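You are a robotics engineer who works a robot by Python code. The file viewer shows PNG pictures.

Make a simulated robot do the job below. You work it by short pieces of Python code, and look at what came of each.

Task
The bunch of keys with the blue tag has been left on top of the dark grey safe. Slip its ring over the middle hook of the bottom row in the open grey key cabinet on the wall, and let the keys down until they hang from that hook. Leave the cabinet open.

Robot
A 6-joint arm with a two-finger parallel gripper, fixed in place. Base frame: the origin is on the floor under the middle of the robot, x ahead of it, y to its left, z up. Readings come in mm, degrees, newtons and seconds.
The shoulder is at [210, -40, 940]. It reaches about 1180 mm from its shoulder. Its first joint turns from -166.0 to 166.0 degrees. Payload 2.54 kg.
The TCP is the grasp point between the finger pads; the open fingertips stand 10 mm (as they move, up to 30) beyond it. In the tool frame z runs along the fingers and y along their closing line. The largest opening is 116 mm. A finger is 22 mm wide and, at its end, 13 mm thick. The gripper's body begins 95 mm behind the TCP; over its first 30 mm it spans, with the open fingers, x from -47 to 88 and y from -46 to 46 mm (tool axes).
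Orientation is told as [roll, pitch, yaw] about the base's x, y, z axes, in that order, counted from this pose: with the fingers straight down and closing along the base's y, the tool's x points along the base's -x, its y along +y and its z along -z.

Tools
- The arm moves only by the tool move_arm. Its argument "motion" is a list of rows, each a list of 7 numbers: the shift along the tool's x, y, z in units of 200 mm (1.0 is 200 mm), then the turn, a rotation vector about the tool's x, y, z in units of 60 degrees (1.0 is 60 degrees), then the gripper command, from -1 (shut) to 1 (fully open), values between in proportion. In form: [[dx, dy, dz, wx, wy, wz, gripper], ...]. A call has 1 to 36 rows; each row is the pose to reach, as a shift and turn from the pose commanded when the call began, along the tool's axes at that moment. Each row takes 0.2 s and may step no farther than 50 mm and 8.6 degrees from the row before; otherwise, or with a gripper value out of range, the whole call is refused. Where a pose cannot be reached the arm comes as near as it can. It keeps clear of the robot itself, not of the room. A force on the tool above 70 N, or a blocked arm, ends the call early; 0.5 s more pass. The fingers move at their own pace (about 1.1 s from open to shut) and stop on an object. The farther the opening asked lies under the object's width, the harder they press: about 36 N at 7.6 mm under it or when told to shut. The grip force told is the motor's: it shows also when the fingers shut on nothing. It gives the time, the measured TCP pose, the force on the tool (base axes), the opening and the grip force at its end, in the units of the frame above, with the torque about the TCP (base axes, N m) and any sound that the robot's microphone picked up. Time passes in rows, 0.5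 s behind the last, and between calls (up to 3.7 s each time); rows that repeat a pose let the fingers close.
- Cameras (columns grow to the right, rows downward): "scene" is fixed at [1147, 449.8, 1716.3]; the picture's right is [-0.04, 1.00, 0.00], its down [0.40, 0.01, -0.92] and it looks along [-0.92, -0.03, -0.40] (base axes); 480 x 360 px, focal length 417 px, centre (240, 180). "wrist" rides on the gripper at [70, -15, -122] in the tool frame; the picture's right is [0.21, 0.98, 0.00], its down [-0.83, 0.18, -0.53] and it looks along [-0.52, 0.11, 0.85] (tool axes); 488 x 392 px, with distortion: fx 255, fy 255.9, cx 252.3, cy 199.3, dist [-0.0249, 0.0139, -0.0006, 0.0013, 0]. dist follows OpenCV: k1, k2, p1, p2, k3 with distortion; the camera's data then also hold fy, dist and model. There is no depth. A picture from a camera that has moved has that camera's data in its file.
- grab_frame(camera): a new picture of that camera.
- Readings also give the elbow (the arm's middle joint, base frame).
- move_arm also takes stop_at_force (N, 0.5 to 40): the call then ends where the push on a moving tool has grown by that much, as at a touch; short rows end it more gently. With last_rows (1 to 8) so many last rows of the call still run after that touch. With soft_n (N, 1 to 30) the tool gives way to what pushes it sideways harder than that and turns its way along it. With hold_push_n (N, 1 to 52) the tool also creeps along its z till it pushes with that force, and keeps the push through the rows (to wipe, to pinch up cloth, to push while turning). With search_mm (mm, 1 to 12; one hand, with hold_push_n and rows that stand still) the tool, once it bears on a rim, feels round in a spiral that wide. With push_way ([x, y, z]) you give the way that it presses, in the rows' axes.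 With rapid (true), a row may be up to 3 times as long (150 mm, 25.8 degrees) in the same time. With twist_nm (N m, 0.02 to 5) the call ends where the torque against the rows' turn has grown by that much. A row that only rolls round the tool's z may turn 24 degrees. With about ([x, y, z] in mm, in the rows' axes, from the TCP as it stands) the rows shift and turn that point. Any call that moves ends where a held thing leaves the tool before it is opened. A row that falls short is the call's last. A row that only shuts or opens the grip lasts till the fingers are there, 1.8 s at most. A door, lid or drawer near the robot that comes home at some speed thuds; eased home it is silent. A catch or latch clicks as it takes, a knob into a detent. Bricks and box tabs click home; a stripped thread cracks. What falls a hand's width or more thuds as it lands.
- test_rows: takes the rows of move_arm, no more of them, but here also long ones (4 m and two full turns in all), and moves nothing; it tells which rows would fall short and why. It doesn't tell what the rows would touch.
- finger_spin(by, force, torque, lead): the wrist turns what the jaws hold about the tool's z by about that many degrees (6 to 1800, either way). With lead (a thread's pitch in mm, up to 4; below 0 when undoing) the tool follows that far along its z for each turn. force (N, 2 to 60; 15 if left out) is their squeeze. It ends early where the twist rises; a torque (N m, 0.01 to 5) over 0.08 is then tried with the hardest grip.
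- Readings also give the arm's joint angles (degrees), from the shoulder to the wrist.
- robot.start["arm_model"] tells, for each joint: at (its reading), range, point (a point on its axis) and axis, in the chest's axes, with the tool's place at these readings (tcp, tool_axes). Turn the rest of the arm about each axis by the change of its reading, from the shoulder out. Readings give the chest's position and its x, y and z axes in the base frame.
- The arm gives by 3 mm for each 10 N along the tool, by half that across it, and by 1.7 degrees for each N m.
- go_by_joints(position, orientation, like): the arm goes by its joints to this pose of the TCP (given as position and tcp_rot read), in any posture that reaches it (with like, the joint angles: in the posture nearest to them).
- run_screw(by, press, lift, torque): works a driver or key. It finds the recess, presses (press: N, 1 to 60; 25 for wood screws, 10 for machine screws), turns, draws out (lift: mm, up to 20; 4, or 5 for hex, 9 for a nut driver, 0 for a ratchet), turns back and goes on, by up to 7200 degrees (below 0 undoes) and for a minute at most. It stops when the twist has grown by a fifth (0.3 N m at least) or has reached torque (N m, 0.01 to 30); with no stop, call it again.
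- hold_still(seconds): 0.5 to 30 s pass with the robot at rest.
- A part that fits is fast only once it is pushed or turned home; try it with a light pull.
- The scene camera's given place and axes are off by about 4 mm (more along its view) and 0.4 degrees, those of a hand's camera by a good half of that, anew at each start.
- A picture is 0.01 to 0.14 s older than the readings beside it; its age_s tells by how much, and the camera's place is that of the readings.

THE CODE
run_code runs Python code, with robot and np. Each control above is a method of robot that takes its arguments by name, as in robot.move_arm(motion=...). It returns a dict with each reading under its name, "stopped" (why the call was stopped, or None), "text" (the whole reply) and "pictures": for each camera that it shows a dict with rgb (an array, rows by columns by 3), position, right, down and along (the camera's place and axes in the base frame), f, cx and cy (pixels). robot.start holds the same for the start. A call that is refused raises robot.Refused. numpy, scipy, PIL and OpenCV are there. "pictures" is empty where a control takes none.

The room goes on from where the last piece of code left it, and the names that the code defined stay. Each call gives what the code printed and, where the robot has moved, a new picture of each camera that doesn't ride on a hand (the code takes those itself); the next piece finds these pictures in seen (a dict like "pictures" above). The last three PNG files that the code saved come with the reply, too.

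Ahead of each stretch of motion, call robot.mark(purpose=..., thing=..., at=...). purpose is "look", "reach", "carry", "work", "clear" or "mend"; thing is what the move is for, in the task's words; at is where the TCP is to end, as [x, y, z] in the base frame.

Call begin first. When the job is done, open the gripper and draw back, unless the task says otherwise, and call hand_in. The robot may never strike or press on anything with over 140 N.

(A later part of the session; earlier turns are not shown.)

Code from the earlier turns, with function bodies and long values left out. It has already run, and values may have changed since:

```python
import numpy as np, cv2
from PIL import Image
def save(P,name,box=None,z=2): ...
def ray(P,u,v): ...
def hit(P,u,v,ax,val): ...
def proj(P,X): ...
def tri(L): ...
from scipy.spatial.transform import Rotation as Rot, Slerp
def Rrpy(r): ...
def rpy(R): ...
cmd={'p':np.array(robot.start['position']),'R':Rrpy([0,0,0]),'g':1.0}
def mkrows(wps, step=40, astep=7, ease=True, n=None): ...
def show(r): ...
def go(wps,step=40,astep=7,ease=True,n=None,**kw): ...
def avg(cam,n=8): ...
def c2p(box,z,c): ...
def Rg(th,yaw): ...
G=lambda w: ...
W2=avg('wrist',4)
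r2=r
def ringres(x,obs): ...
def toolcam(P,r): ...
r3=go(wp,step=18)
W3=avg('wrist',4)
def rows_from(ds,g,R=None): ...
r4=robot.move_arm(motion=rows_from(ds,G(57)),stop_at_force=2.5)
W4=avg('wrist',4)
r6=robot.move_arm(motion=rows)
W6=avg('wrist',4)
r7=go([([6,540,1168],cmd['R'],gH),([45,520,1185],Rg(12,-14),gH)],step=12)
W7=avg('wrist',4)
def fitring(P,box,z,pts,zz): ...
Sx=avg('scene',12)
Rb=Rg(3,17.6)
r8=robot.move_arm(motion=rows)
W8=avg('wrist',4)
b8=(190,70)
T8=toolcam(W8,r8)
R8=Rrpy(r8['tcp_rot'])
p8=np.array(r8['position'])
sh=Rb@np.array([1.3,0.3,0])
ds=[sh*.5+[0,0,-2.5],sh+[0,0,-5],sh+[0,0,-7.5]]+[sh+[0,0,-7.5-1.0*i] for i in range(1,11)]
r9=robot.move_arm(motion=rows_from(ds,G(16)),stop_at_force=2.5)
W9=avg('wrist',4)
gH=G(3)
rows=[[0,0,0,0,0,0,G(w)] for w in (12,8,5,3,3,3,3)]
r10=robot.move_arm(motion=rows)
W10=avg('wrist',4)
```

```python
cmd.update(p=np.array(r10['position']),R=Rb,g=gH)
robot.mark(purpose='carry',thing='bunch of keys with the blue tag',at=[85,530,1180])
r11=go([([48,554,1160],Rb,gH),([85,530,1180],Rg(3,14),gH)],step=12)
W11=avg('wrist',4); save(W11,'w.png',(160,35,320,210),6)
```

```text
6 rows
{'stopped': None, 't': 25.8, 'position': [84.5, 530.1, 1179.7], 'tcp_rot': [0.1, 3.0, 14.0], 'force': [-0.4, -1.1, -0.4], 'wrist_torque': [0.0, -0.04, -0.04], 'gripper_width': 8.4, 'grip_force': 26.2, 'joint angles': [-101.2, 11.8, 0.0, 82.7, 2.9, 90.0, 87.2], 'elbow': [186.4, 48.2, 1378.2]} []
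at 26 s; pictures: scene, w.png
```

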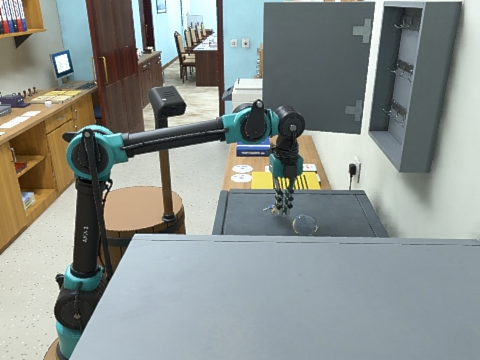

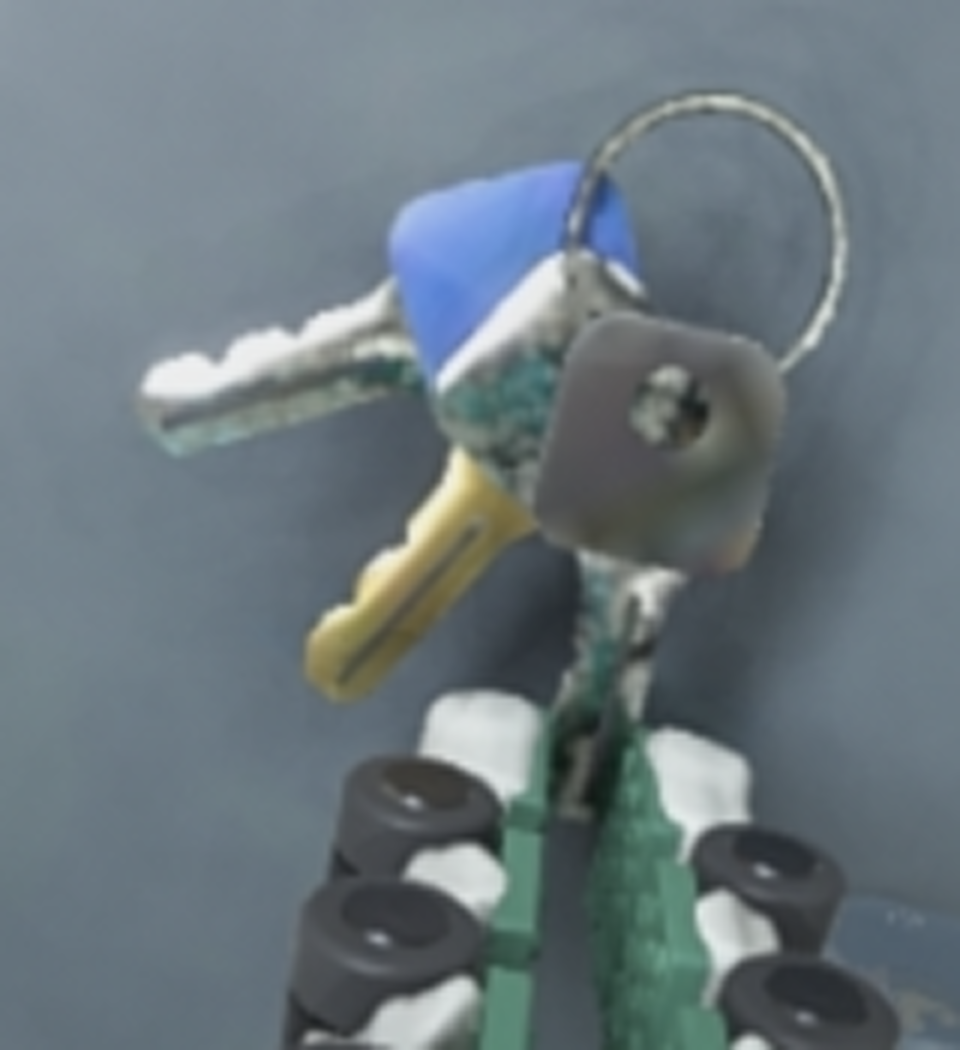

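```python
# fixed camera-to-tool transform (mean over the pictures so far)
TL=[toolcam(P,r) for P,r in [(W2,r2),(W3,r3),(W4,r4),(W6,r6),(W7,r7),(W8,r8),(W9,r9),(W10,r10),(W11,r11)]]
TC=dict(TL[-1]); TC['position']=np.array([70,-15,-122.])
M=np.mean([np.c_[t['right'],t['down'],t['along']] for t in TL],0); U,_,Vt=np.linalg.svd(M); M=U@Vt
TC['right'],TC['down'],TC['along']=M.T
print(np.array([t['position'] for t in TL]).mean(0))
def campose(P):
    R=np.c_[P['right'],P['down'],P['along']]@M.T; return P['position']-R@TC['position'],R
def camat(p,R):
    Q=dict(TC);Q['position']=p+R@TC['position']
    for k in('right','down','along'):Q[k]=R@TC[k]
    return Q
b10=(160,35)
ringpts=[(572,245),(578,205),(600,160),(640,122),(680,104),(715,100),(760,108),(800,137),(828,180),(841,240),(832,305),(805,352)]
c10,e=fitring(W10,b10,6,ringpts,1122.5); p10,R10=campose(W10); print(c10,e,p10,rpy(R10))
ringT=R10.T@(np.array([c10[0],c10[1],1122.5])-p10); nT=R10.T@np.array([0,0,-1.]); print('ring in tool',ringT,np.round(nT,3).tolist())
def Rh(pitch,az,roll):
    p,a=np.radians([pitch,az]); z=np.array([np.cos(p)*np.cos(a),np.cos(p)*np.sin(a),-np.sin(p)])
    u=np.array([0,0,1.])-z*z[2];u/=np.linalg.norm(u); x=Rot.from_rotvec(z*np.radians(roll)).apply(u)
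    return np.c_[x,np.cross(z,x),z]
bS=(364,85)
for nm,c,y in [('far',(335,250),831),('mid',(410,305),831),('near',(485,365),831)]: print(nm,hit(Sx,*c2p(bS,12,c),1,y))
for nm,c in [('tip',(300,355)),('low',(360,387)),('back',(392,375)),('top',(410,305))]: print(nm,hit(Sx,*c2p(bS,12,c),0,137))
Rv=Rh(14,92,-42); ringv=np.array([137,670,1495.]); pv=ringv-Rv@ringT; print(pv,rpy(Rv))
print(proj(camat(pv,Rv),[[40,800,1465],[137,800,1465],[235,800,1465],[137,770,1375]]))
sl=Slerp([0,1],Rot.from_matrix([cmd['R'],Rv]))
wp=[([150,520,1250],sl(0.25).as_matrix(),gH),([175,570,1390],sl(0.65).as_matrix(),gH),(pv,Rv,gH)]
rows=mkrows(wp,step=35,astep=6.5); print(len(rows),robot.test_rows(motion=rows)['text'])
for r in rows[::2]:
    p=cmd['p']+cmd['R']@np.array(r[:3])*200; R=cmd['R']@Rot.from_rotvec(np.array(r[3:6])*60,degrees=True).as_matrix()
    w=p-246*R[:,2]; az=np.arctan2(w[1]+40,w[0]-210); f=np.array([np.cos(az),np.sin(az),0]); l=np.array([-f[1],f[0],0]); z=R[:,2]
    print(p,'cam',p+R@[78,-15,-125],'wrist',w,'ring',p+R@ringT,'J4,J5',np.degrees([np.arctan2(z@l,-z[2]),np.arccos(z@f)]))
```

```text
[  69.8  -14.7 -122. ]
[-10.8 542.1  12.5] 0.1887543654096735 [  44.   556.8 1150.5] [ 0.3  3.2 17.5]
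ring in tool [55.1  2.4 31.1] [-0.056, -0.005, 0.998]
far [ -14.   831.  1445.9]
mid [  41.3  831.  1446.6]
near [  92.4  831.  1446.3]
tip [ 137.   777.5 1459.4]
low [ 137.   790.5 1452.9]
back [ 137.   796.5 1455.4]
top [ 137.   798.  1469.9]
[ 173.5  630.8 1461.3] [ 69.6  46.1 -13. ]
[[208.6 -43.1]
 [270.9  63. ]
 [317.3 141.8]
 [198.  120. ]]
18 every row is in reach
[  91.4  528.2 1184.8] cam [  26.9  494.7 1313.9] wrist [ 107.   525.7 1430.3] ring [  35.3  518.3 1157.1] J4,J5 [ 3.5 88.8]
[ 120.7  522.3 1209.3] cam [  61.1  480.3 1338.3] wrist [ 150.4  491.9 1451.6] ring [  62.4  520.1 1184.6] J4,J5 [ 6.2 82.2]
[ 148.9  520.  1247.2] cam [  95.1  465.5 1373.9] wrist [ 193.8  449.5 1478.5] ring [  89.1  528.1 1228.2] J4,J5 [10.4 73. ]
[ 161.7  527.2 1292.2] cam [ 111.7  460.1 1414.4] wrist [ 215.6  417.3 1505.5] ring [ 102.   544.8 1280.5] J4,J5 [14.5 63.6]
[ 170.8  545.7 1341.7] cam [ 122.7  466.6 1457.3] wrist [ 227.4  398.9 1530.8] ring [ 113.1  571.4 1338.5] J4,J5 [18.3 54. ]
[ 174.9  567.1 1384.8] cam [ 126.7  476.9 1491.9] wrist [ 227.6  387.4 1544.4] ring [ 120.7  599.2 1390.9] J4,J5 [20.6 43.9]
[ 175.   587.2 1416.8] cam [ 124.5  487.5 1514. ] wrist [ 217.4  380.3 1543. ] ring [ 125.9  623.8 1432.7] J4,J5 [20.  33.1]
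[ 174.5  609.9 1443.7] cam [ 119.9  502.7 1530. ] wrist [ 200.7  382.6 1534.1] ring [ 131.8  648.9 1469.4] J4,J5 [13.2 22.2]
[ 173.7  627.1 1458.7] cam [ 115.2  516.  1537. ] wrist [ 185.3  390.1 1523.4] ring [ 136.1  666.4 1491.1] J4,J5 [-1.8 15.3]
at 26 s; pictures: scene
```

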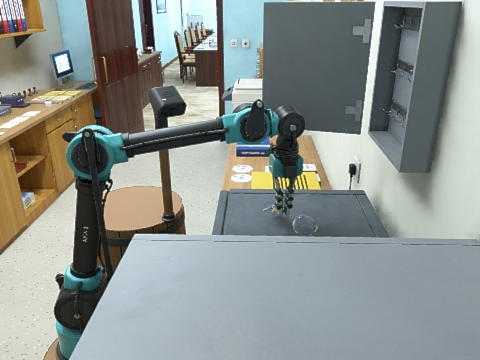

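```python
Rv=Rh(14,92,-42); ringv=np.array([135,670,1475.]); pv=ringv-Rv@ringT
wp=[([150,520,1245],sl(0.25).as_matrix(),gH),([175,570,1372],sl(0.65).as_matrix(),gH),(pv,Rv,gH)]
robot.mark(purpose='carry',thing='bunch of keys with the blue tag',at=[float(x) for x in pv])
r12=go(wp,step=35,astep=6.5)
W12=avg('wrist',4); save(W12,'w.png',z=2.5)
```

```text
18 rows
{'stopped': None, 't': 29.7, 'position': [171.4, 630.5, 1441.8], 'tcp_rot': [69.7, 46.2, -13.0], 'force': [0.2, -0.8, -0.3], 'wrist_torque': [0.02, -0.01, 0.02], 'gripper_width': 8.4, 'grip_force': 26.5, 'joint angles': [-94.1, -5.6, 0.0, 72.3, -8.4, 14.0, 146.6], 'elbow': [211.7, -84.4, 1383.8]} []
at 30 s; pictures: scene, w.png
```

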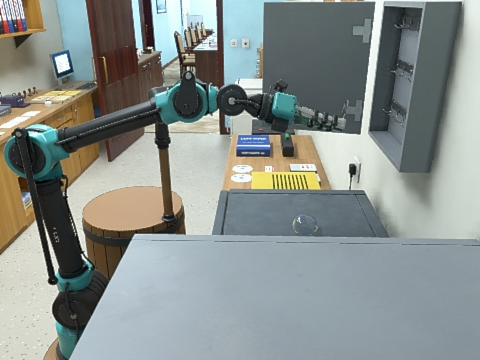

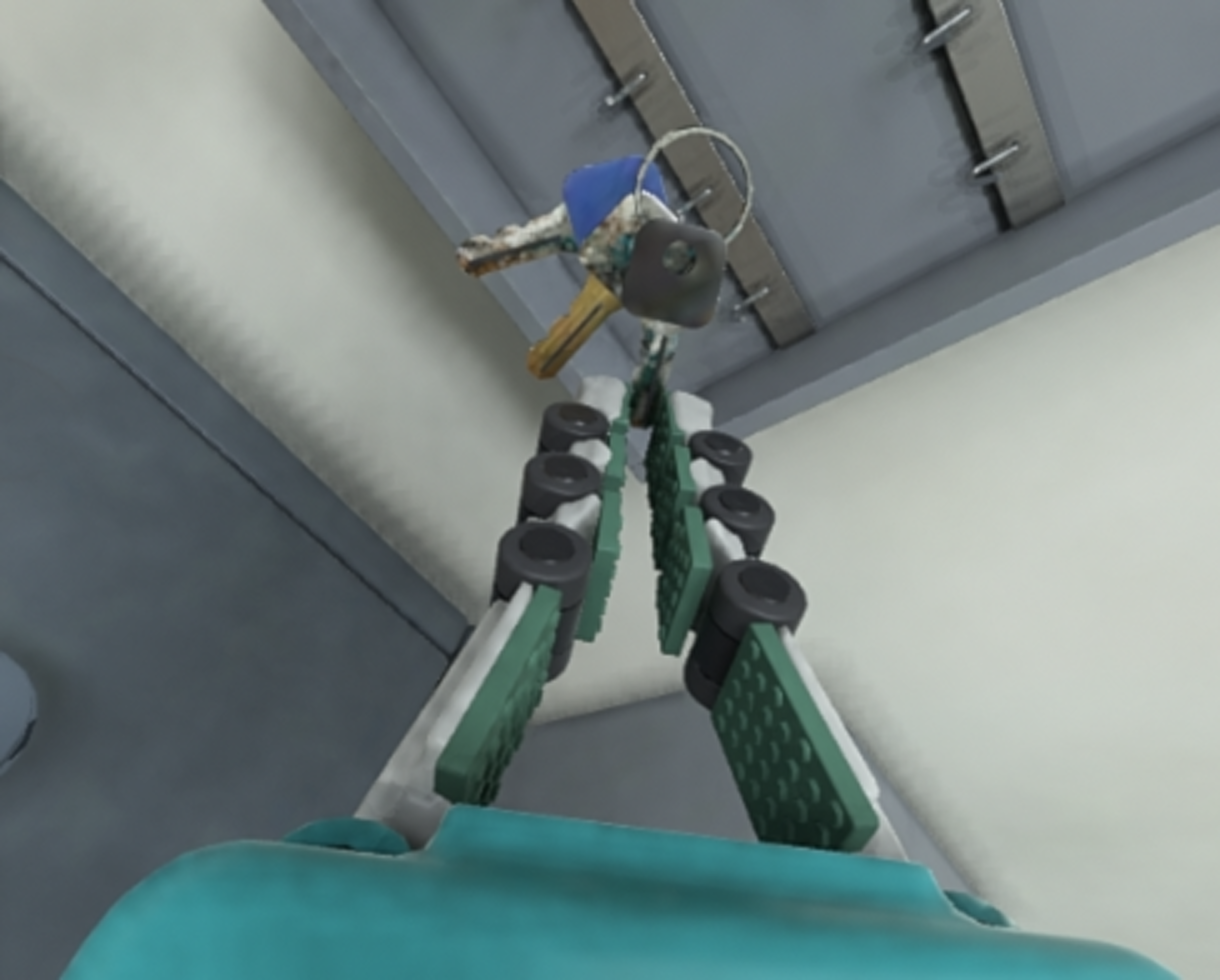

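```python
S12=avg('scene',8)
print(campose(W12)[0],rpy(campose(W12)[1]))
for y in (810,820,830):
    print(y,[hit(W12,u/2.5,v/2.5,1,y) for u,v in [(643,77),(708,192),(766,291),(815,330),(778,348),(968,14),(1015,147)]])
print('near bottom front corner',tri([(W12,640/2.5,478/2.5),(S12,400,172)]))
def rect(P,y,x0,x1,z0,z1,s):
    xs=np.arange(x0,x1,1/s); zs=np.arange(z1,z0,-1/s); X,Z=np.meshgrid(xs,zs)
    uv=proj(P,np.c_[X.ravel(),np.full(X.size,y),Z.ravel()]).reshape(X.shape+(2,)).astype(np.float32)-0.5
    return cv2.remap(P['rgb'],uv[...,0],uv[...,1],cv2.INTER_CUBIC)
Image.fromarray(rect(W12,822,20,320,1330,1590,3.5)).save('w2.png')
save(W12,'w.png',(225,15,325,135),9); save(W12,'w3.png',(355,0,425,85),11)
```

```text
[ 171.8  630.9 1443.2] [ 69.7  46.3 -13. ]
810 [array([ 105.1,  810. , 1449.6]), array([ 154.4,  810. , 1448.8]), array([ 204.1,  810. , 1448.8]), array([ 231.8,  810. , 1459. ]), array([ 231.2,  810. , 1440.3]), array([ 155.3,  810. , 1552.6]), array([ 203.8,  810. , 1552.6])]
820 [array([ 104.6,  820. , 1447.4]), array([ 155.7,  820. , 1446.5]), array([ 207.1,  820. , 1446.6]), array([ 235.7,  820. , 1457.1]), array([ 235.2,  820. , 1437.8]), array([ 156.6,  820. , 1553.9]), array([ 206.8,  820. , 1554. ])]
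830 [array([ 104.2,  830. , 1445.2]), array([ 157. ,  830. , 1444.3]), array([ 210.1,  830. , 1444.3]), array([ 239.6,  830. , 1455.2]), array([ 239.1,  830. , 1435.3]), array([ 157.9,  830. , 1555.3]), array([ 209.7,  830. , 1555.3])]
near bottom front corner (array([ 249.3,  783.9, 1352.8]), [array([ 0.9, -0.9]), array([-0.4,  0.5])])
at 30 s; pictures: w2.png, w.png, w3.png
```

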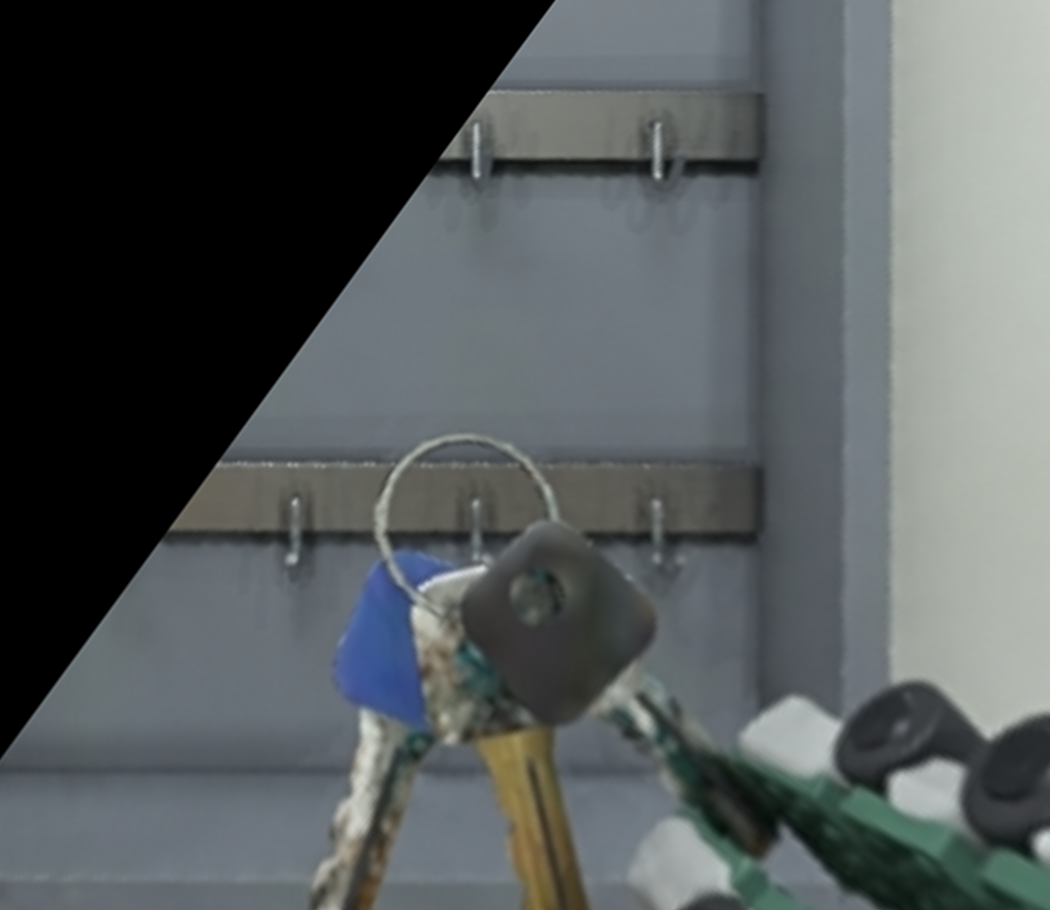

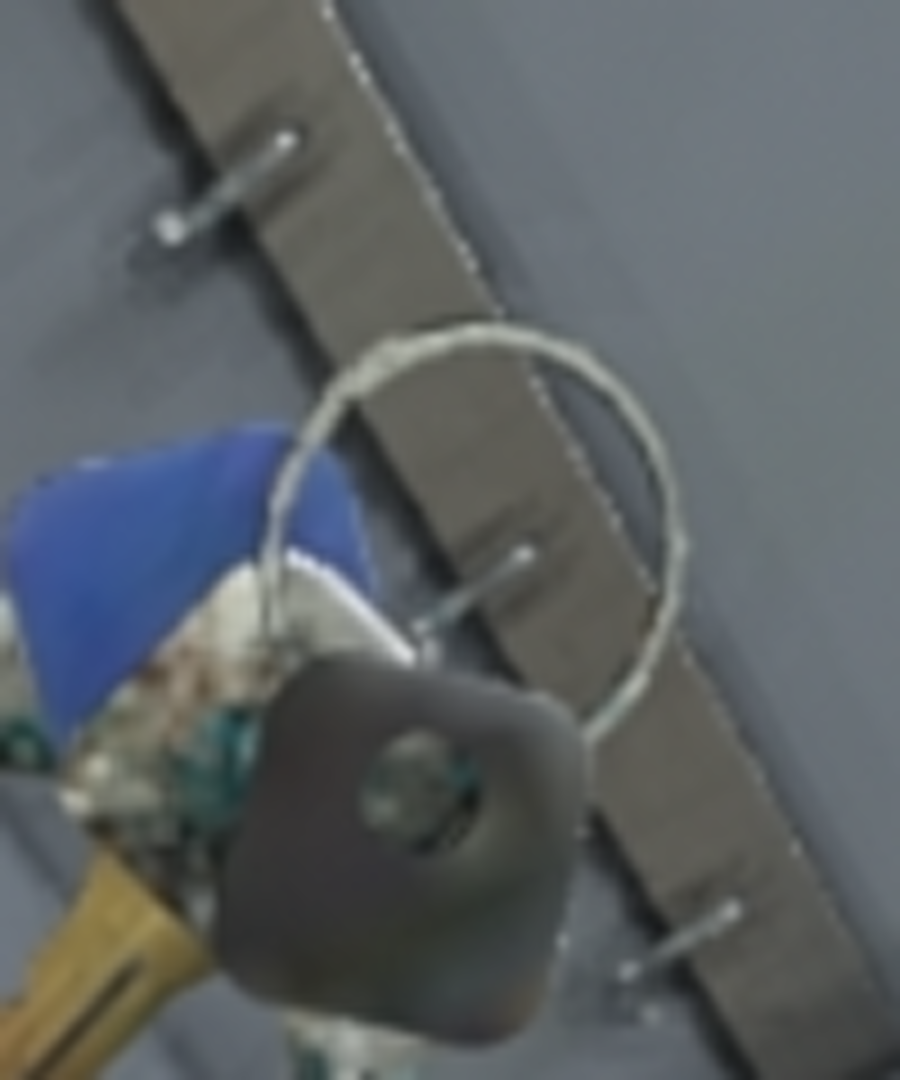

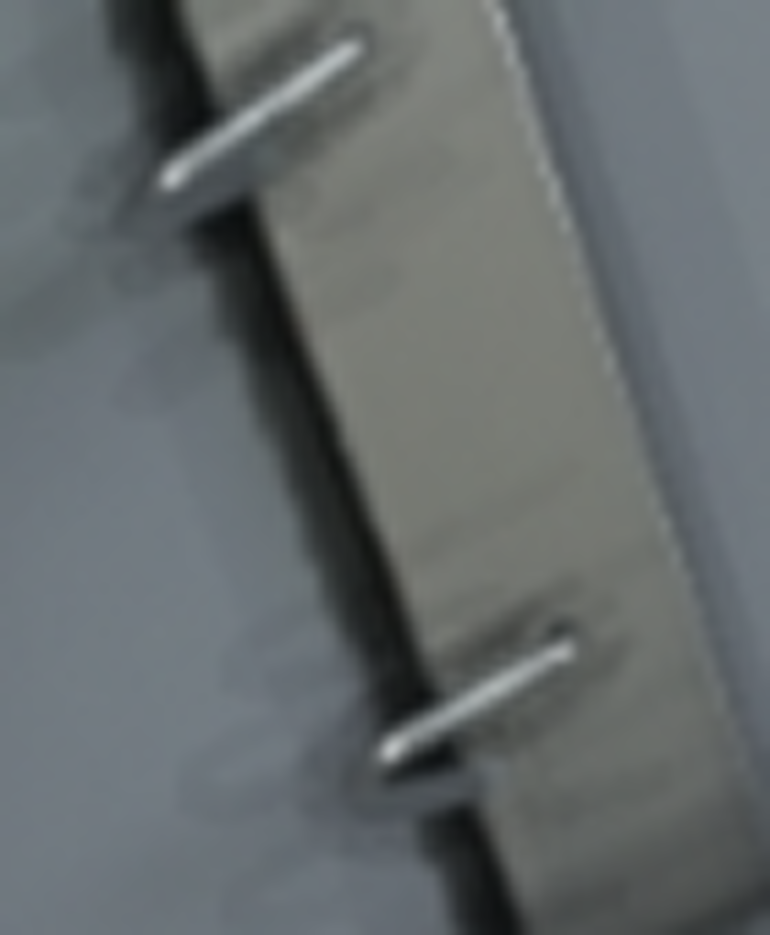

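```python
save(S12,'s1.png',(378,96,412,130),28); save(S12,'s2.png',(384,56,418,90),28)
for x,pts in [(1.5,[(233,293),(280,322),(316,317),(335,250)]),(53,[(360,387),(392,375),(410,305)]),(104.5,[(365,412),(395,440),(425,452),(462,437),(480,400),(485,365)])]:
    print(x,[hit(S12,*c2p(bS,12,c),0,x) for c in pts])
print('floor',hit(S12,*c2p(bS,12,(290,552)),0,-35),hit(S12,*c2p(bS,12,(65,553)),0,-35))
print('floor back edge',[hit(W12,400/2.5,25/2.5,1,y) for y in (830,836,842)],'floor front edge',[hit(W12,350/2.5,60/2.5,1,y) for y in (778,784)],[hit(W12,300/2.5,45/2.5,1,y) for y in (778,784)])
# ring pose in hand: compare with the pick-up picture
im=np.hstack([W10['rgb'][35:210,160:320],W12['rgb'][35:210,160:320]]); save(im,'w.png',None,4)
```

```text
1.5 [array([   1.5,  804.2, 1439.3]), array([   1.5,  815.8, 1432.6]), array([   1.5,  823.8, 1433.9]), array([   1.5,  825.9, 1449.5])]
53 [array([  53. ,  818.8, 1431. ]), array([  53. ,  825.4, 1433.8]), array([  53. ,  827. , 1449.4])]
104.5 [array([ 104.5,  803.3, 1439. ]), array([ 104.5,  810.4, 1433.1]), array([ 104.5,  817. , 1430.5]), array([ 104.5,  824.2, 1433.8]), array([ 104.5,  826.8, 1441.9]), array([ 104.5,  826.6, 1449.4])]
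floor [ -35.   837.7 1367.1] [ -35.   783.9 1366.3]
floor back edge [array([  27.3,  830. , 1368.8]), array([  25.5,  836. , 1366. ]), array([  23.8,  842. , 1363.2])] floor front edge [array([  37.4,  778. , 1368.1]), array([  35.5,  784. , 1364.7])] [array([  22.2,  778. , 1354.9]), array([  20. ,  784. , 1351.2])]
at 30 s; pictures: s1.png, s2.png, w.png
```

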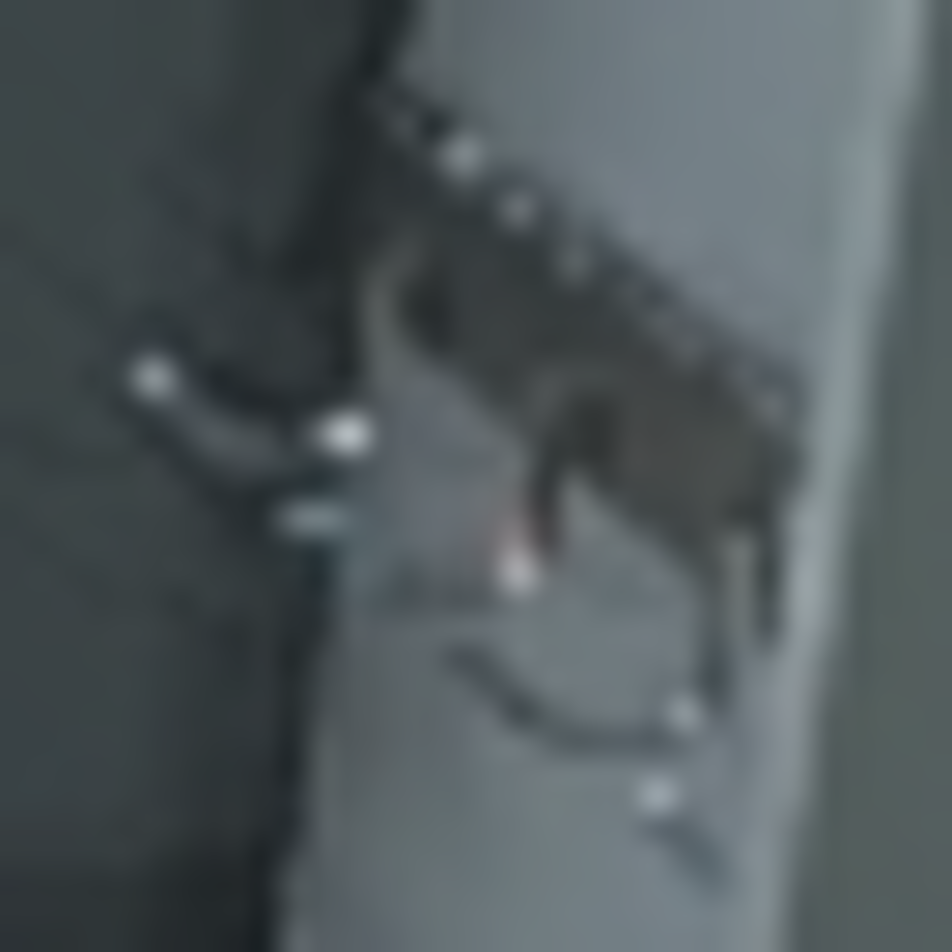

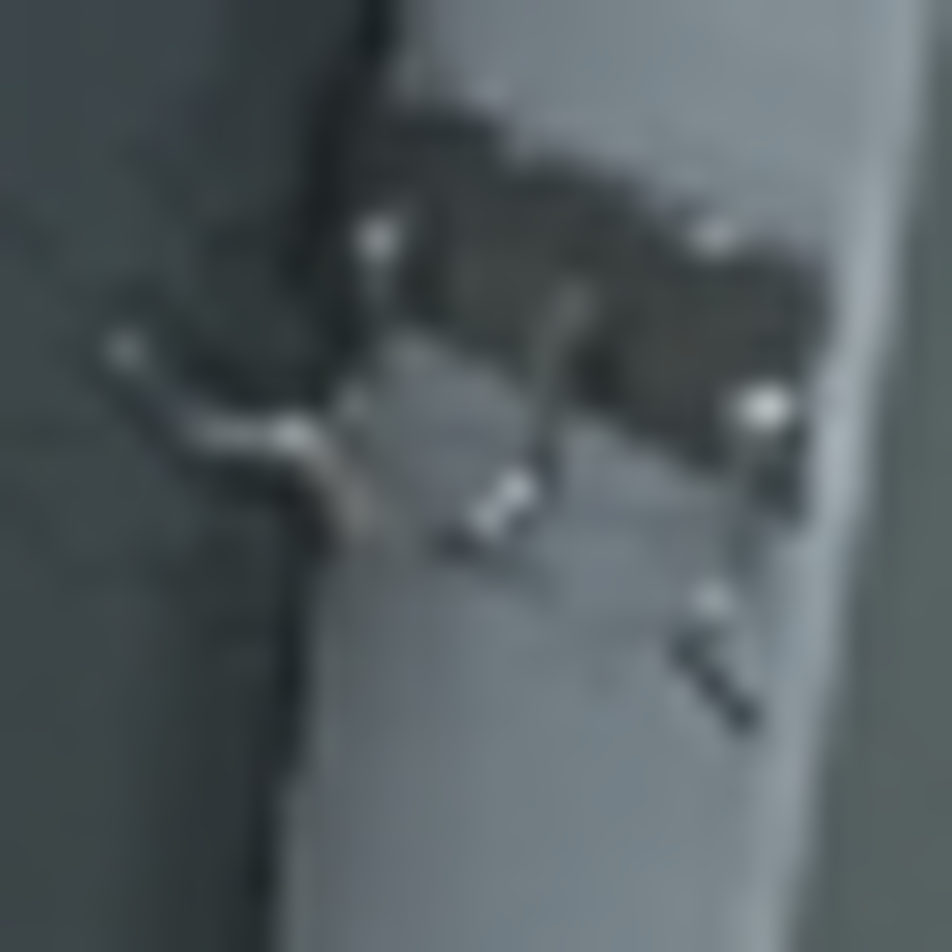

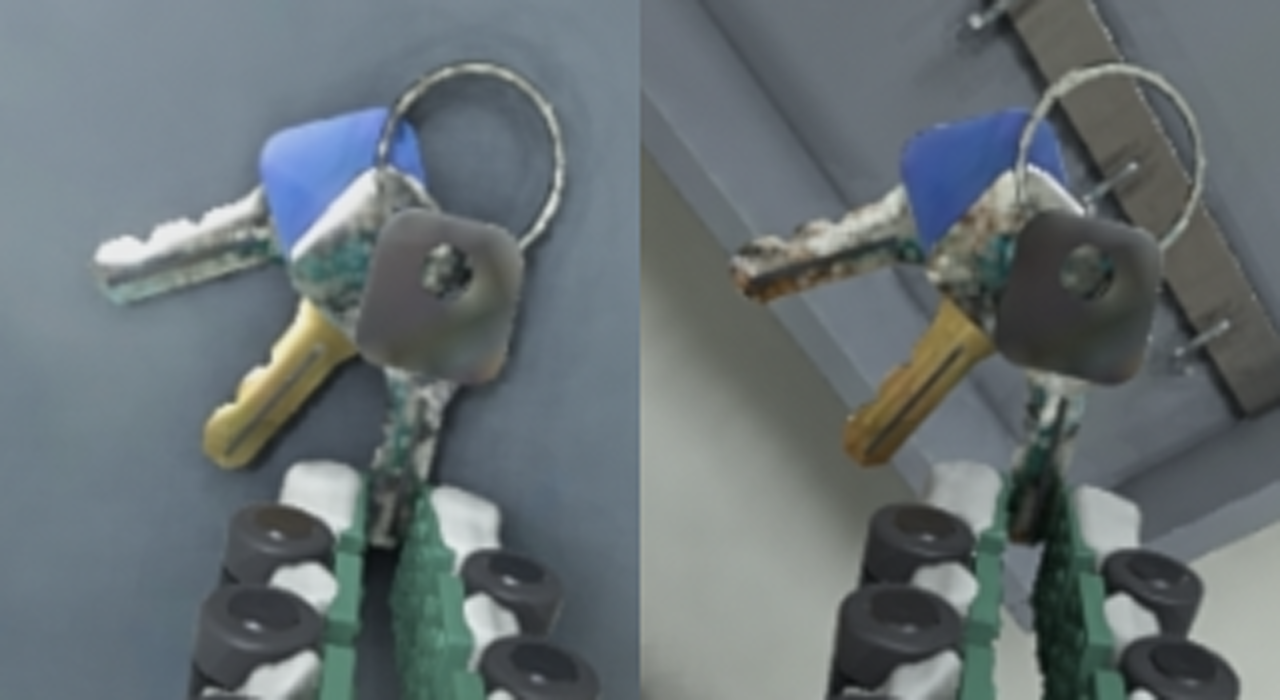

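```python
print([hit(W12,*c2p((225,15),9,(168,228)),1,y) for y in (796,800,804)])
gdir=np.array([np.cos(np.radians(31)),np.sin(np.radians(31)),0.05])   # away from the middle key, tool axes
freeT=ringT+2.7*gdir
Rf=Rh(24,92,-50); print(Rf@gdir, Rf@nT)
pf=np.array([104.5,771,1452.])-Rf@freeT; print(pf)
robot.mark(purpose='carry',thing='bunch of keys with the blue tag',at=[float(x) for x in pf])
wp=[(pf,Rf,gH)]
print(robot.test_rows(motion=mkrows(wp,step=22,astep=4))['text'])
r13=go(wp,step=22,astep=4)
W13=avg('wrist',6); save(W13,'w.png',z=2); save(W13,'w2.png',(225,15,325,135),9)
S13=avg('scene',6); save(S13,'s1.png',(340,80,430,170),10)
```

```text
[array([ 104.3,  796. , 1437.4]), array([ 104.1,  800. , 1436.3]), array([ 103.9,  804. , 1435.2])]
[-0.3  0.4  0.8] [ 0.   0.9 -0.4]
[ 147.6  727.8 1428.4]
every row is in reach
6 rows
{'stopped': None, 't': 31.4, 'position': [147.3, 727.1, 1429.7], 'tcp_rot': [60.0, 36.0, -17.1], 'force': [0.1, 0.8, -0.1], 'wrist_torque': [0.02, 0.01, 0.02], 'gripper_width': 8.4, 'grip_force': 26.0, 'joint angles': [-96.0, 10.4, 0.0, 67.3, -9.7, 24.1, 140.6], 'elbow': [202.9, 39.1, 1376.8]} []
at 31 s; pictures: scene, w.png, w2.png, s1.png
```

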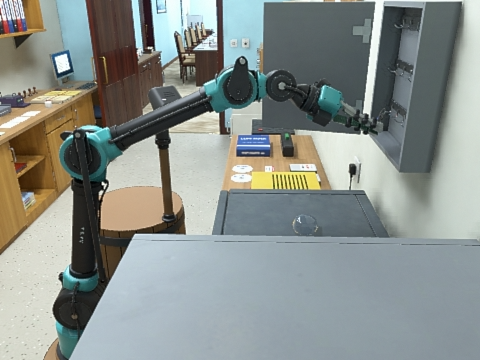

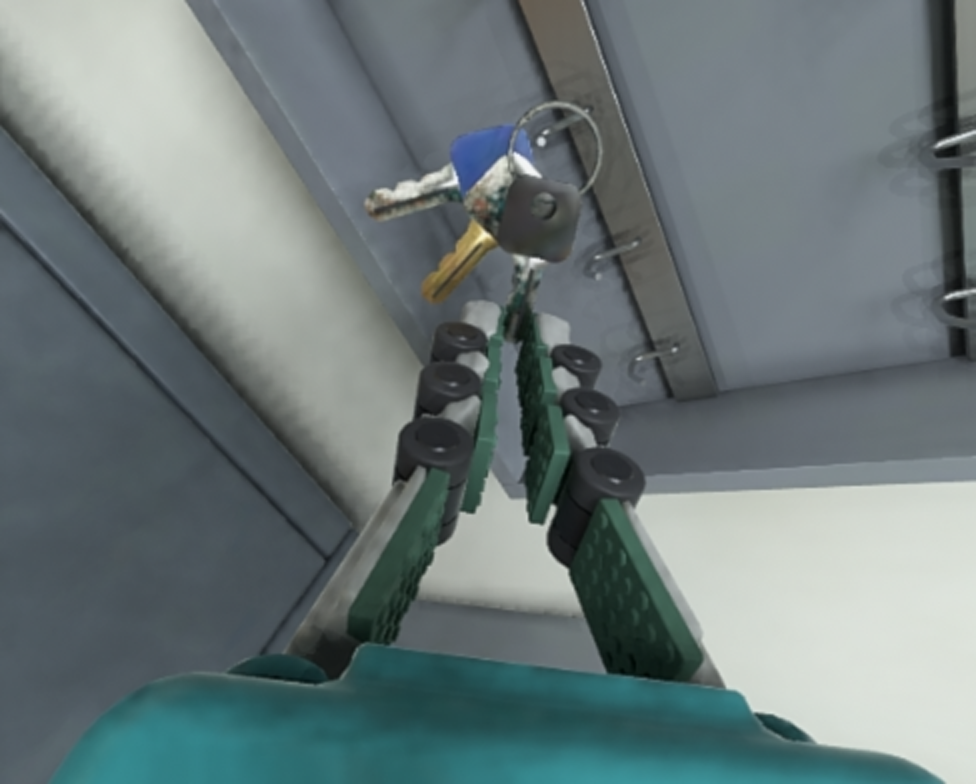

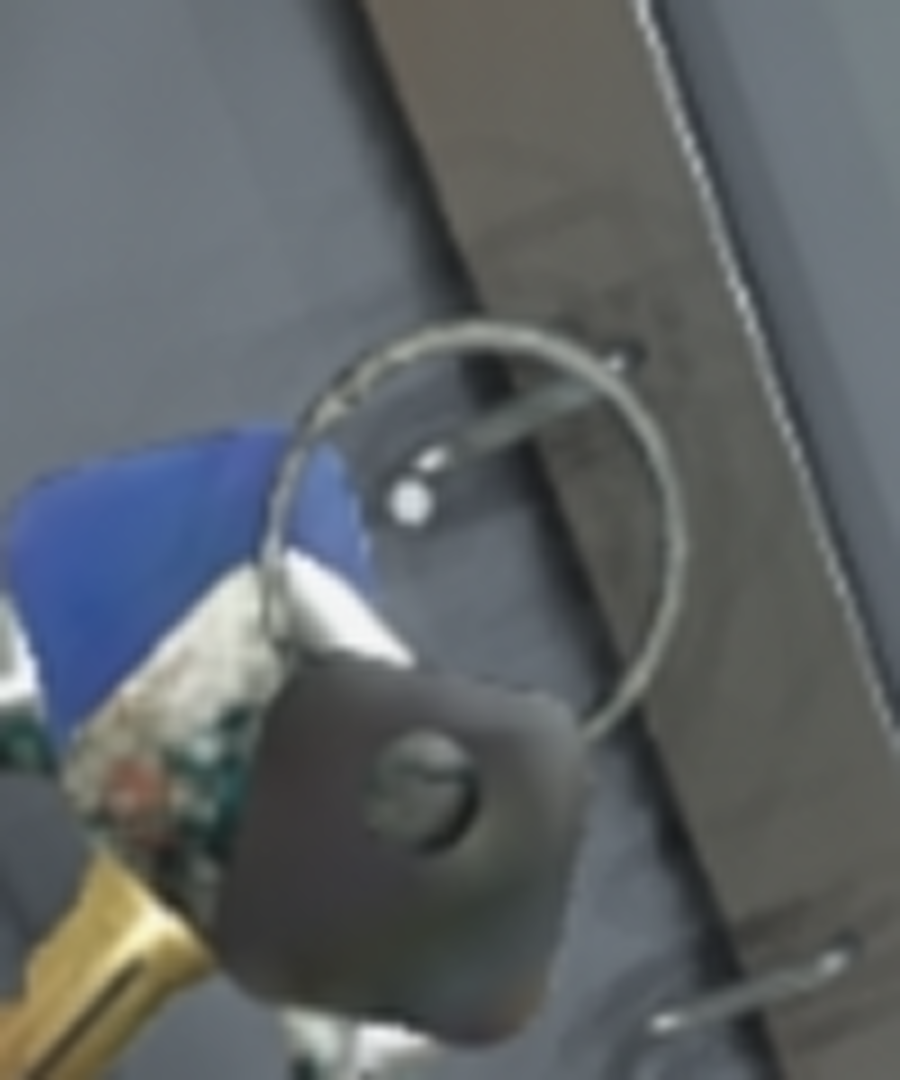

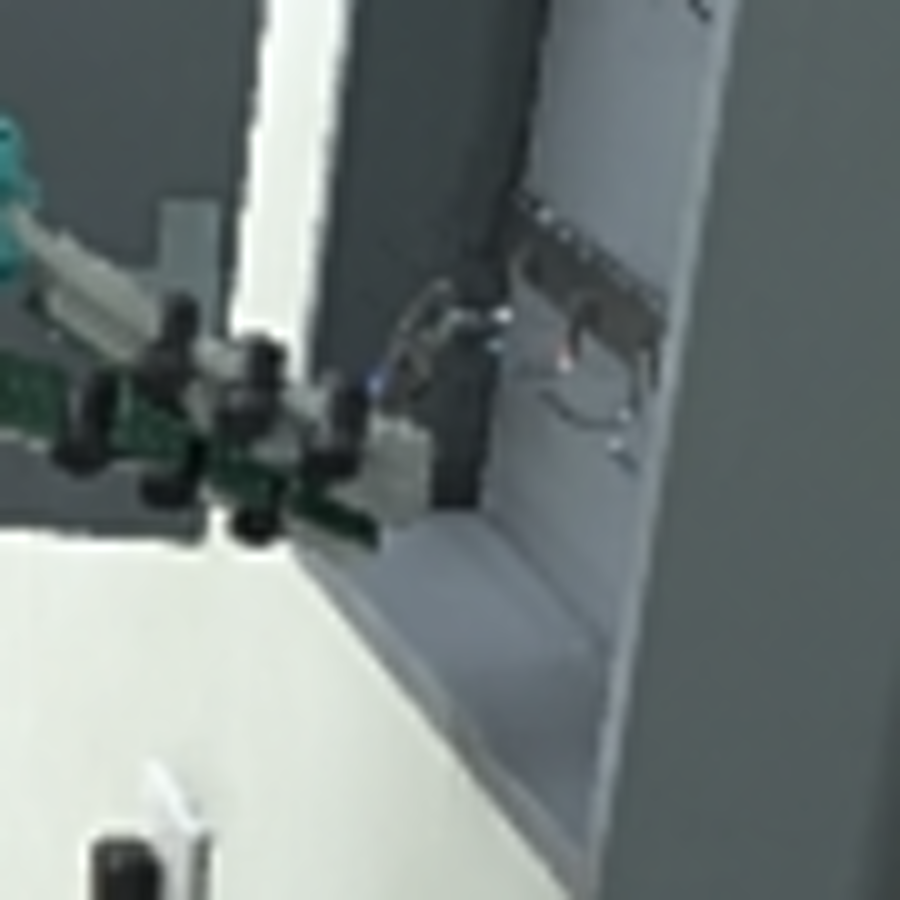

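```python
bb=(225,15)
print('tip',tri([(W12,*c2p(bb,9,(168,228))),(W13,*c2p(bb,9,(408,500)))]))
print('root mid',tri([(W12,*c2p(bb,9,(287,140))),(W13,*c2p(bb,9,(618,360)))]))
print('root 4',tri([(W12,*c2p(bb,9,(525,553))),(W13,*c2p(bb,9,(838,962)))]))
print('rail top end',tri([(W12,815/2.5,330/2.5),(W13,718/2,393/2)]),'rail bottom end',tri([(W12,778/2.5,348/2.5),(W13,677/2,401/2)]))
p13,R13=campose(W13); print(p13,rpy(R13),'ring',p13+R13@ringT,'free',p13+R13@freeT)
for y in (826,830,834): print('floor back',y,hit(W12,400/2.5,25/2.5,1,y),hit(W13,370/2,78/2,1,y))
for y in (774,778,782): print('floor front',y,hit(W12,350/2.5,60/2.5,1,y),hit(W13,290/2,95/2,1,y))
print('scene ring top', proj(S13,[p13+R13@(ringT+12.3*np.array([np.cos(.87),np.sin(.87),0]))]), c2p((340,80),10,(445,287)))
save(W13,'w.png',(285,110,365,205),11); save(W13,'w2.png',(438,50,488,175),8); save(W13,'w3.png',(90,0,240,150),6)
```

```text
tip (array([ 103.3,  809.3, 1433.3]), [array([-0.5, -0.1]), array([0.7, 0.3])])
root mid (array([ 103.3,  836.2, 1443.3]), [array([-0.3, -0. ]), array([0.5, 0.1])])
root 4 (array([ 157.1,  833.3, 1443.7]), [array([-0.2,  0. ]), array([0.3, 0. ])])
rail top end (array([ 243.1,  838.7, 1453.6]), [array([ 0., -0.]), array([-0., -0.])]) rail bottom end (array([ 240.7,  834. , 1434.6]), [array([ 0.3, -0.1]), array([-0.4, -0. ])])
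[ 146.2  728.1 1430.1] [ 60.   36.2 -17.1] ring [ 104.3  770.4 1451.7] free [ 103.4  771.5 1454. ]
floor back 826 [  28.4  826.  1370.7] [  54.9  826.  1370.5]
floor back 830 [  27.3  830.  1368.8] [  54.3  830.  1367.6]
floor back 834 [  26.1  834.  1367. ] [  53.7  834.  1364.8]
floor front 774 [  38.6  774.  1370.4] [  53.5  774.  1376.6]
floor front 778 [  37.4  778.  1368.1] [  52.6  778.  1372.9]
floor front 782 [  36.1  782.  1365.9] [  51.7  782.  1369.3]
scene ring top [[384.5 109.9]] (384.5, 108.7)
at 31 s; pictures: w.png, w2.png, w3.png
```

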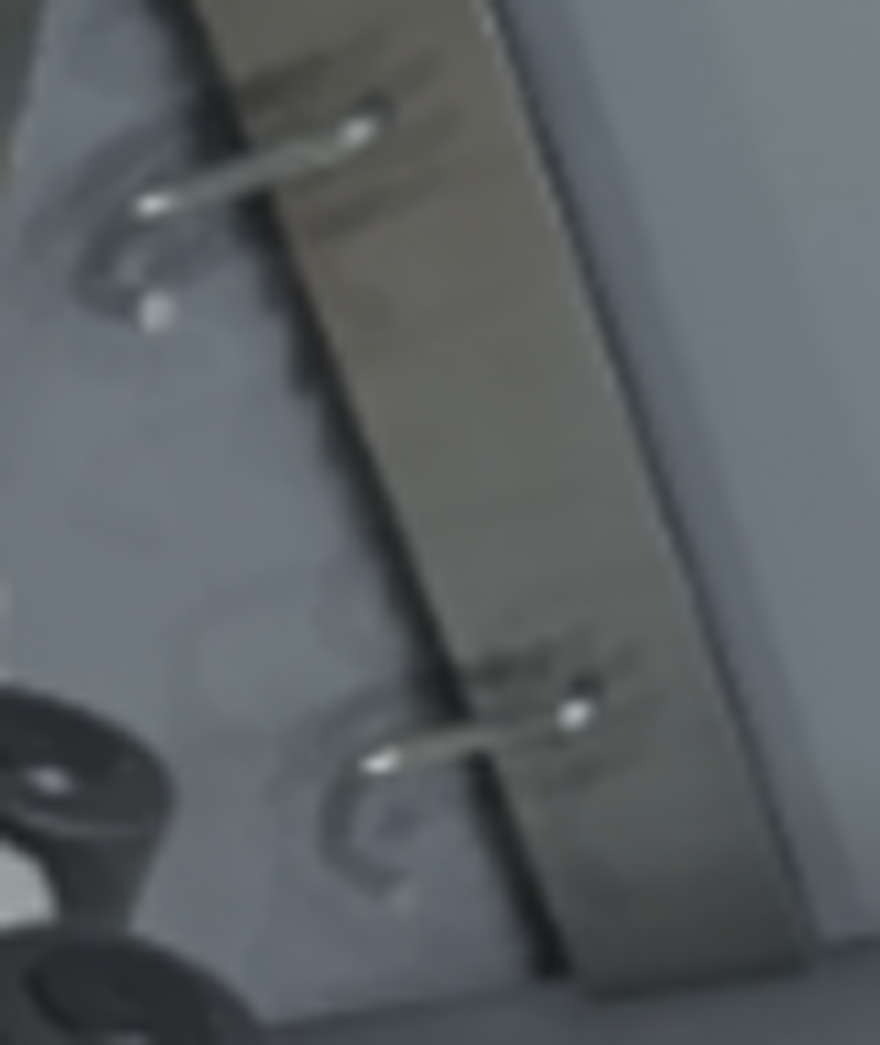

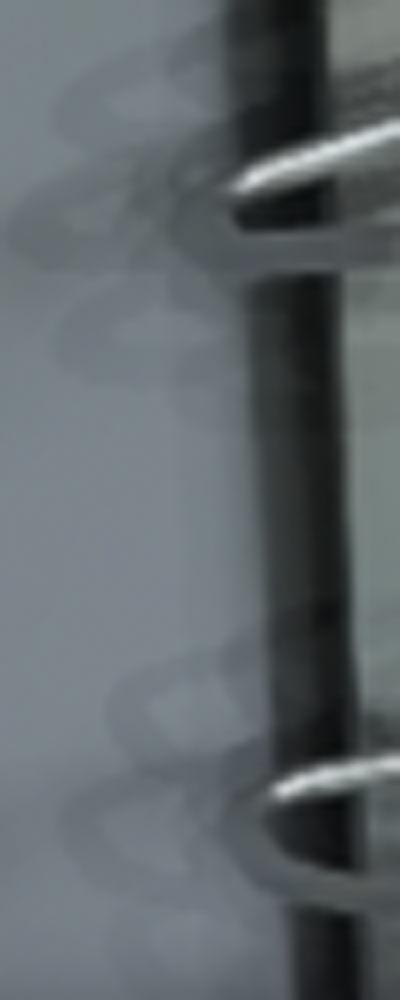

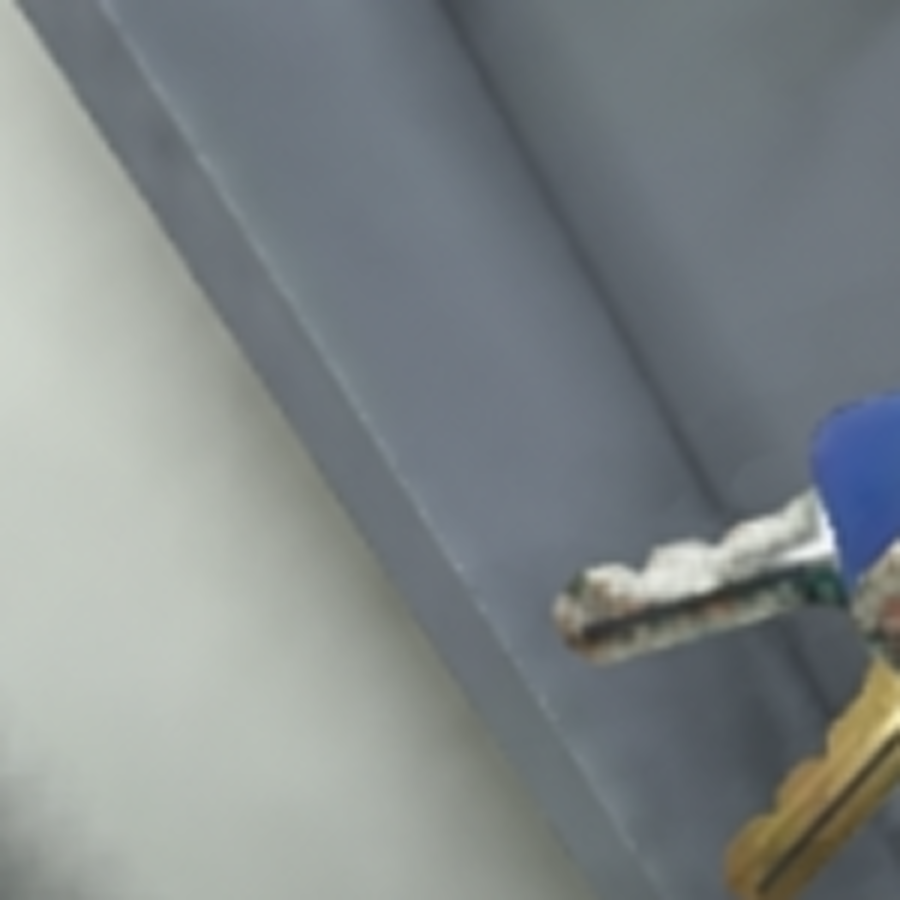

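```python
b5=(285,110)
for x,pts in [(156.3,[(358,130),(150,205),(110,245),(90,285),(120,310),(155,313)]),(208.5,[(576,712),(380,762),(340,800),(332,845),(360,880),(400,893)])]:
    print(x,[hit(W13,*c2p(b5,11,c),0,x) for c in pts])
print('tip ray',[hit(W13,*c2p(bb,9,(408,500)),1,y) for y in (802,805,808)])
for y in (836,840,844): print('floor back',y,hit(W12,400/2.5,25/2.5,1,y),hit(W13,*c2p((90,0),6,(620,325)),1,y))
for y in (778,782,786): print('floor front',y,hit(W12,350/2.5,60/2.5,1,y),hit(W13,*c2p((90,0),6,(400,478)),1,y),hit(W13,*c2p((90,0),6,(310,460)),1,y))
print('corner',tri([(W12,640/2.5,478/2.5),(W13,511/2,498/2),(S12,400,172)]))
# clearance of finger and key points for a given ring position
pts={'Lfinger':[-12.7,-16,31],'Lfinger in':[-12.7,-3,31],'knuckle1':[-15,-23,6],'knuckle2':[-16,-25,-18],'blue':ringT+[-56*np.cos(1.1)-4,-56*np.sin(1.1),3],'gold':ringT+[-56*np.cos(.54),-56*np.sin(.54)-4,0]}
for rc in ([104,814,1423],[104,815,1420]):
    p=np.array(rc)-Rf@ringT; print(rc,{k:(p+Rf@np.array(v)).round(1).tolist() for k,v in pts.items()})
```

```text
156.3 [array([ 156.3,  831.9, 1443.5]), array([ 156.3,  830.6, 1426.8]), array([ 156.3,  824.7, 1425. ]), array([ 156.3,  817.8, 1425.3]), array([ 156.3,  811. , 1429.7]), array([ 156.3,  808.5, 1433.2])]
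208.5 [array([ 208.5,  829.6, 1444.3]), array([ 208.5,  827.9, 1427.8]), array([ 208.5,  823.1, 1425.2]), array([ 208.5,  816.5, 1425.9]), array([ 208.5,  810.7, 1429.5]), array([ 208.5,  807.9, 1433.4])]
tip ray [array([ 102.2,  802. , 1436. ]), array([ 102.5,  805. , 1434.7]), array([ 102.8,  808. , 1433.5])]
floor back 836 [  25.5  836.  1366. ] [  65.9  836.  1363.5]
floor back 840 [  24.3  840.  1364.2] [  65.5  840.  1360.7]
floor back 844 [  23.2  844.  1362.3] [  65.1  844.  1357.8]
floor front 778 [  37.4  778.  1368.1] [  71.4  778.  1366.3] [  64.6  778.  1355.3]
floor front 782 [  36.1  782.  1365.9] [  71.1  782.  1362.4] [  64.   782.  1351.1]
floor front 786 [  34.9  786.  1363.6] [  70.7  786.  1358.6] [  63.4  786.  1347. ]
corner (array([ 249.5,  783.1, 1352.5]), [array([ 0.7, -0.4]), array([ 0.9, -0.9]), array([-0.8,  0.7])])
[104, 814, 1423] {'Lfinger': [144.9, 791.9, 1370.4], 'Lfinger in': [153.1, 796.2, 1379.5], 'knuckle1': [143.1, 766.2, 1374.3], 'knuckle2': [143.4, 743.4, 1382.1], 'blue': [95.2, 793.2, 1369.6], 'gold': [120.5, 791.8, 1371.8]}
[104, 815, 1420] {'Lfinger': [144.9, 792.9, 1367.4], 'Lfinger in': [153.1, 797.2, 1376.5], 'knuckle1': [143.1, 767.2, 1371.3], 'knuckle2': [143.4, 744.4, 1379.1], 'blue': [95.2, 794.2, 1366.6], 'gold': [120.5, 792.8, 1368.8]}
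at 31 s; pictures: none, as the robot has not moved
```

```python
off=cmd['p']-p13   # commanded minus camera-based pose
Rf2=Rh(28,92,-50)
sl=Slerp([0,1],Rot.from_matrix([Rf,Rf2]))
def at_free(f,R): return np.array(f,float)-R@freeT+off
Ra=sl(0.75).as_matrix()
wp=[(at_free([102.6,800,1438],Ra),Ra,gH),(at_free([102.4,808,1433.2],Rf2),Rf2,gH),(at_free([102.2,815.5,1428.5],Rf2),Rf2,gH)]
robot.mark(purpose='carry',thing='ring of the keys over the middle hook of the bottom row',at=[float(x) for x in wp[-1][0]])
r14=go(wp,step=5,astep=2,stop_at_force=2.5)
W14=avg('wrist',6); save(W14,'w2.png',(225,15,325,135),9)
S14=avg('scene',6); save(S14,'s1.png',(360,90,420,160),14)
p14,R14=campose(W14); print(p14,rpy(R14),'ring',p14+R14@ringT,'free',p14+R14@freeT)
```

```text
12 rows
{'stopped': None, 't': 34.0, 'position': [147.0, 770.1, 1407.0], 'tcp_rot': [55.5, 34.7, -19.7], 'force': [0.6, 0.0, -0.5], 'wrist_torque': [0.01, 0.0, 0.02], 'gripper_width': 8.4, 'grip_force': 26.0, 'joint angles': [-95.5, 17.2, 0.0, 66.5, -7.2, 27.9, 138.0], 'elbow': [195.5, 92.7, 1366.6]} []
[ 146.5  770.7 1406.6] [ 55.6  34.6 -19.6] ring [ 104.5  814.3 1425.1] free [ 103.6  815.6 1427.3]
at 34 s; pictures: scene, w2.png, s1.png
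```

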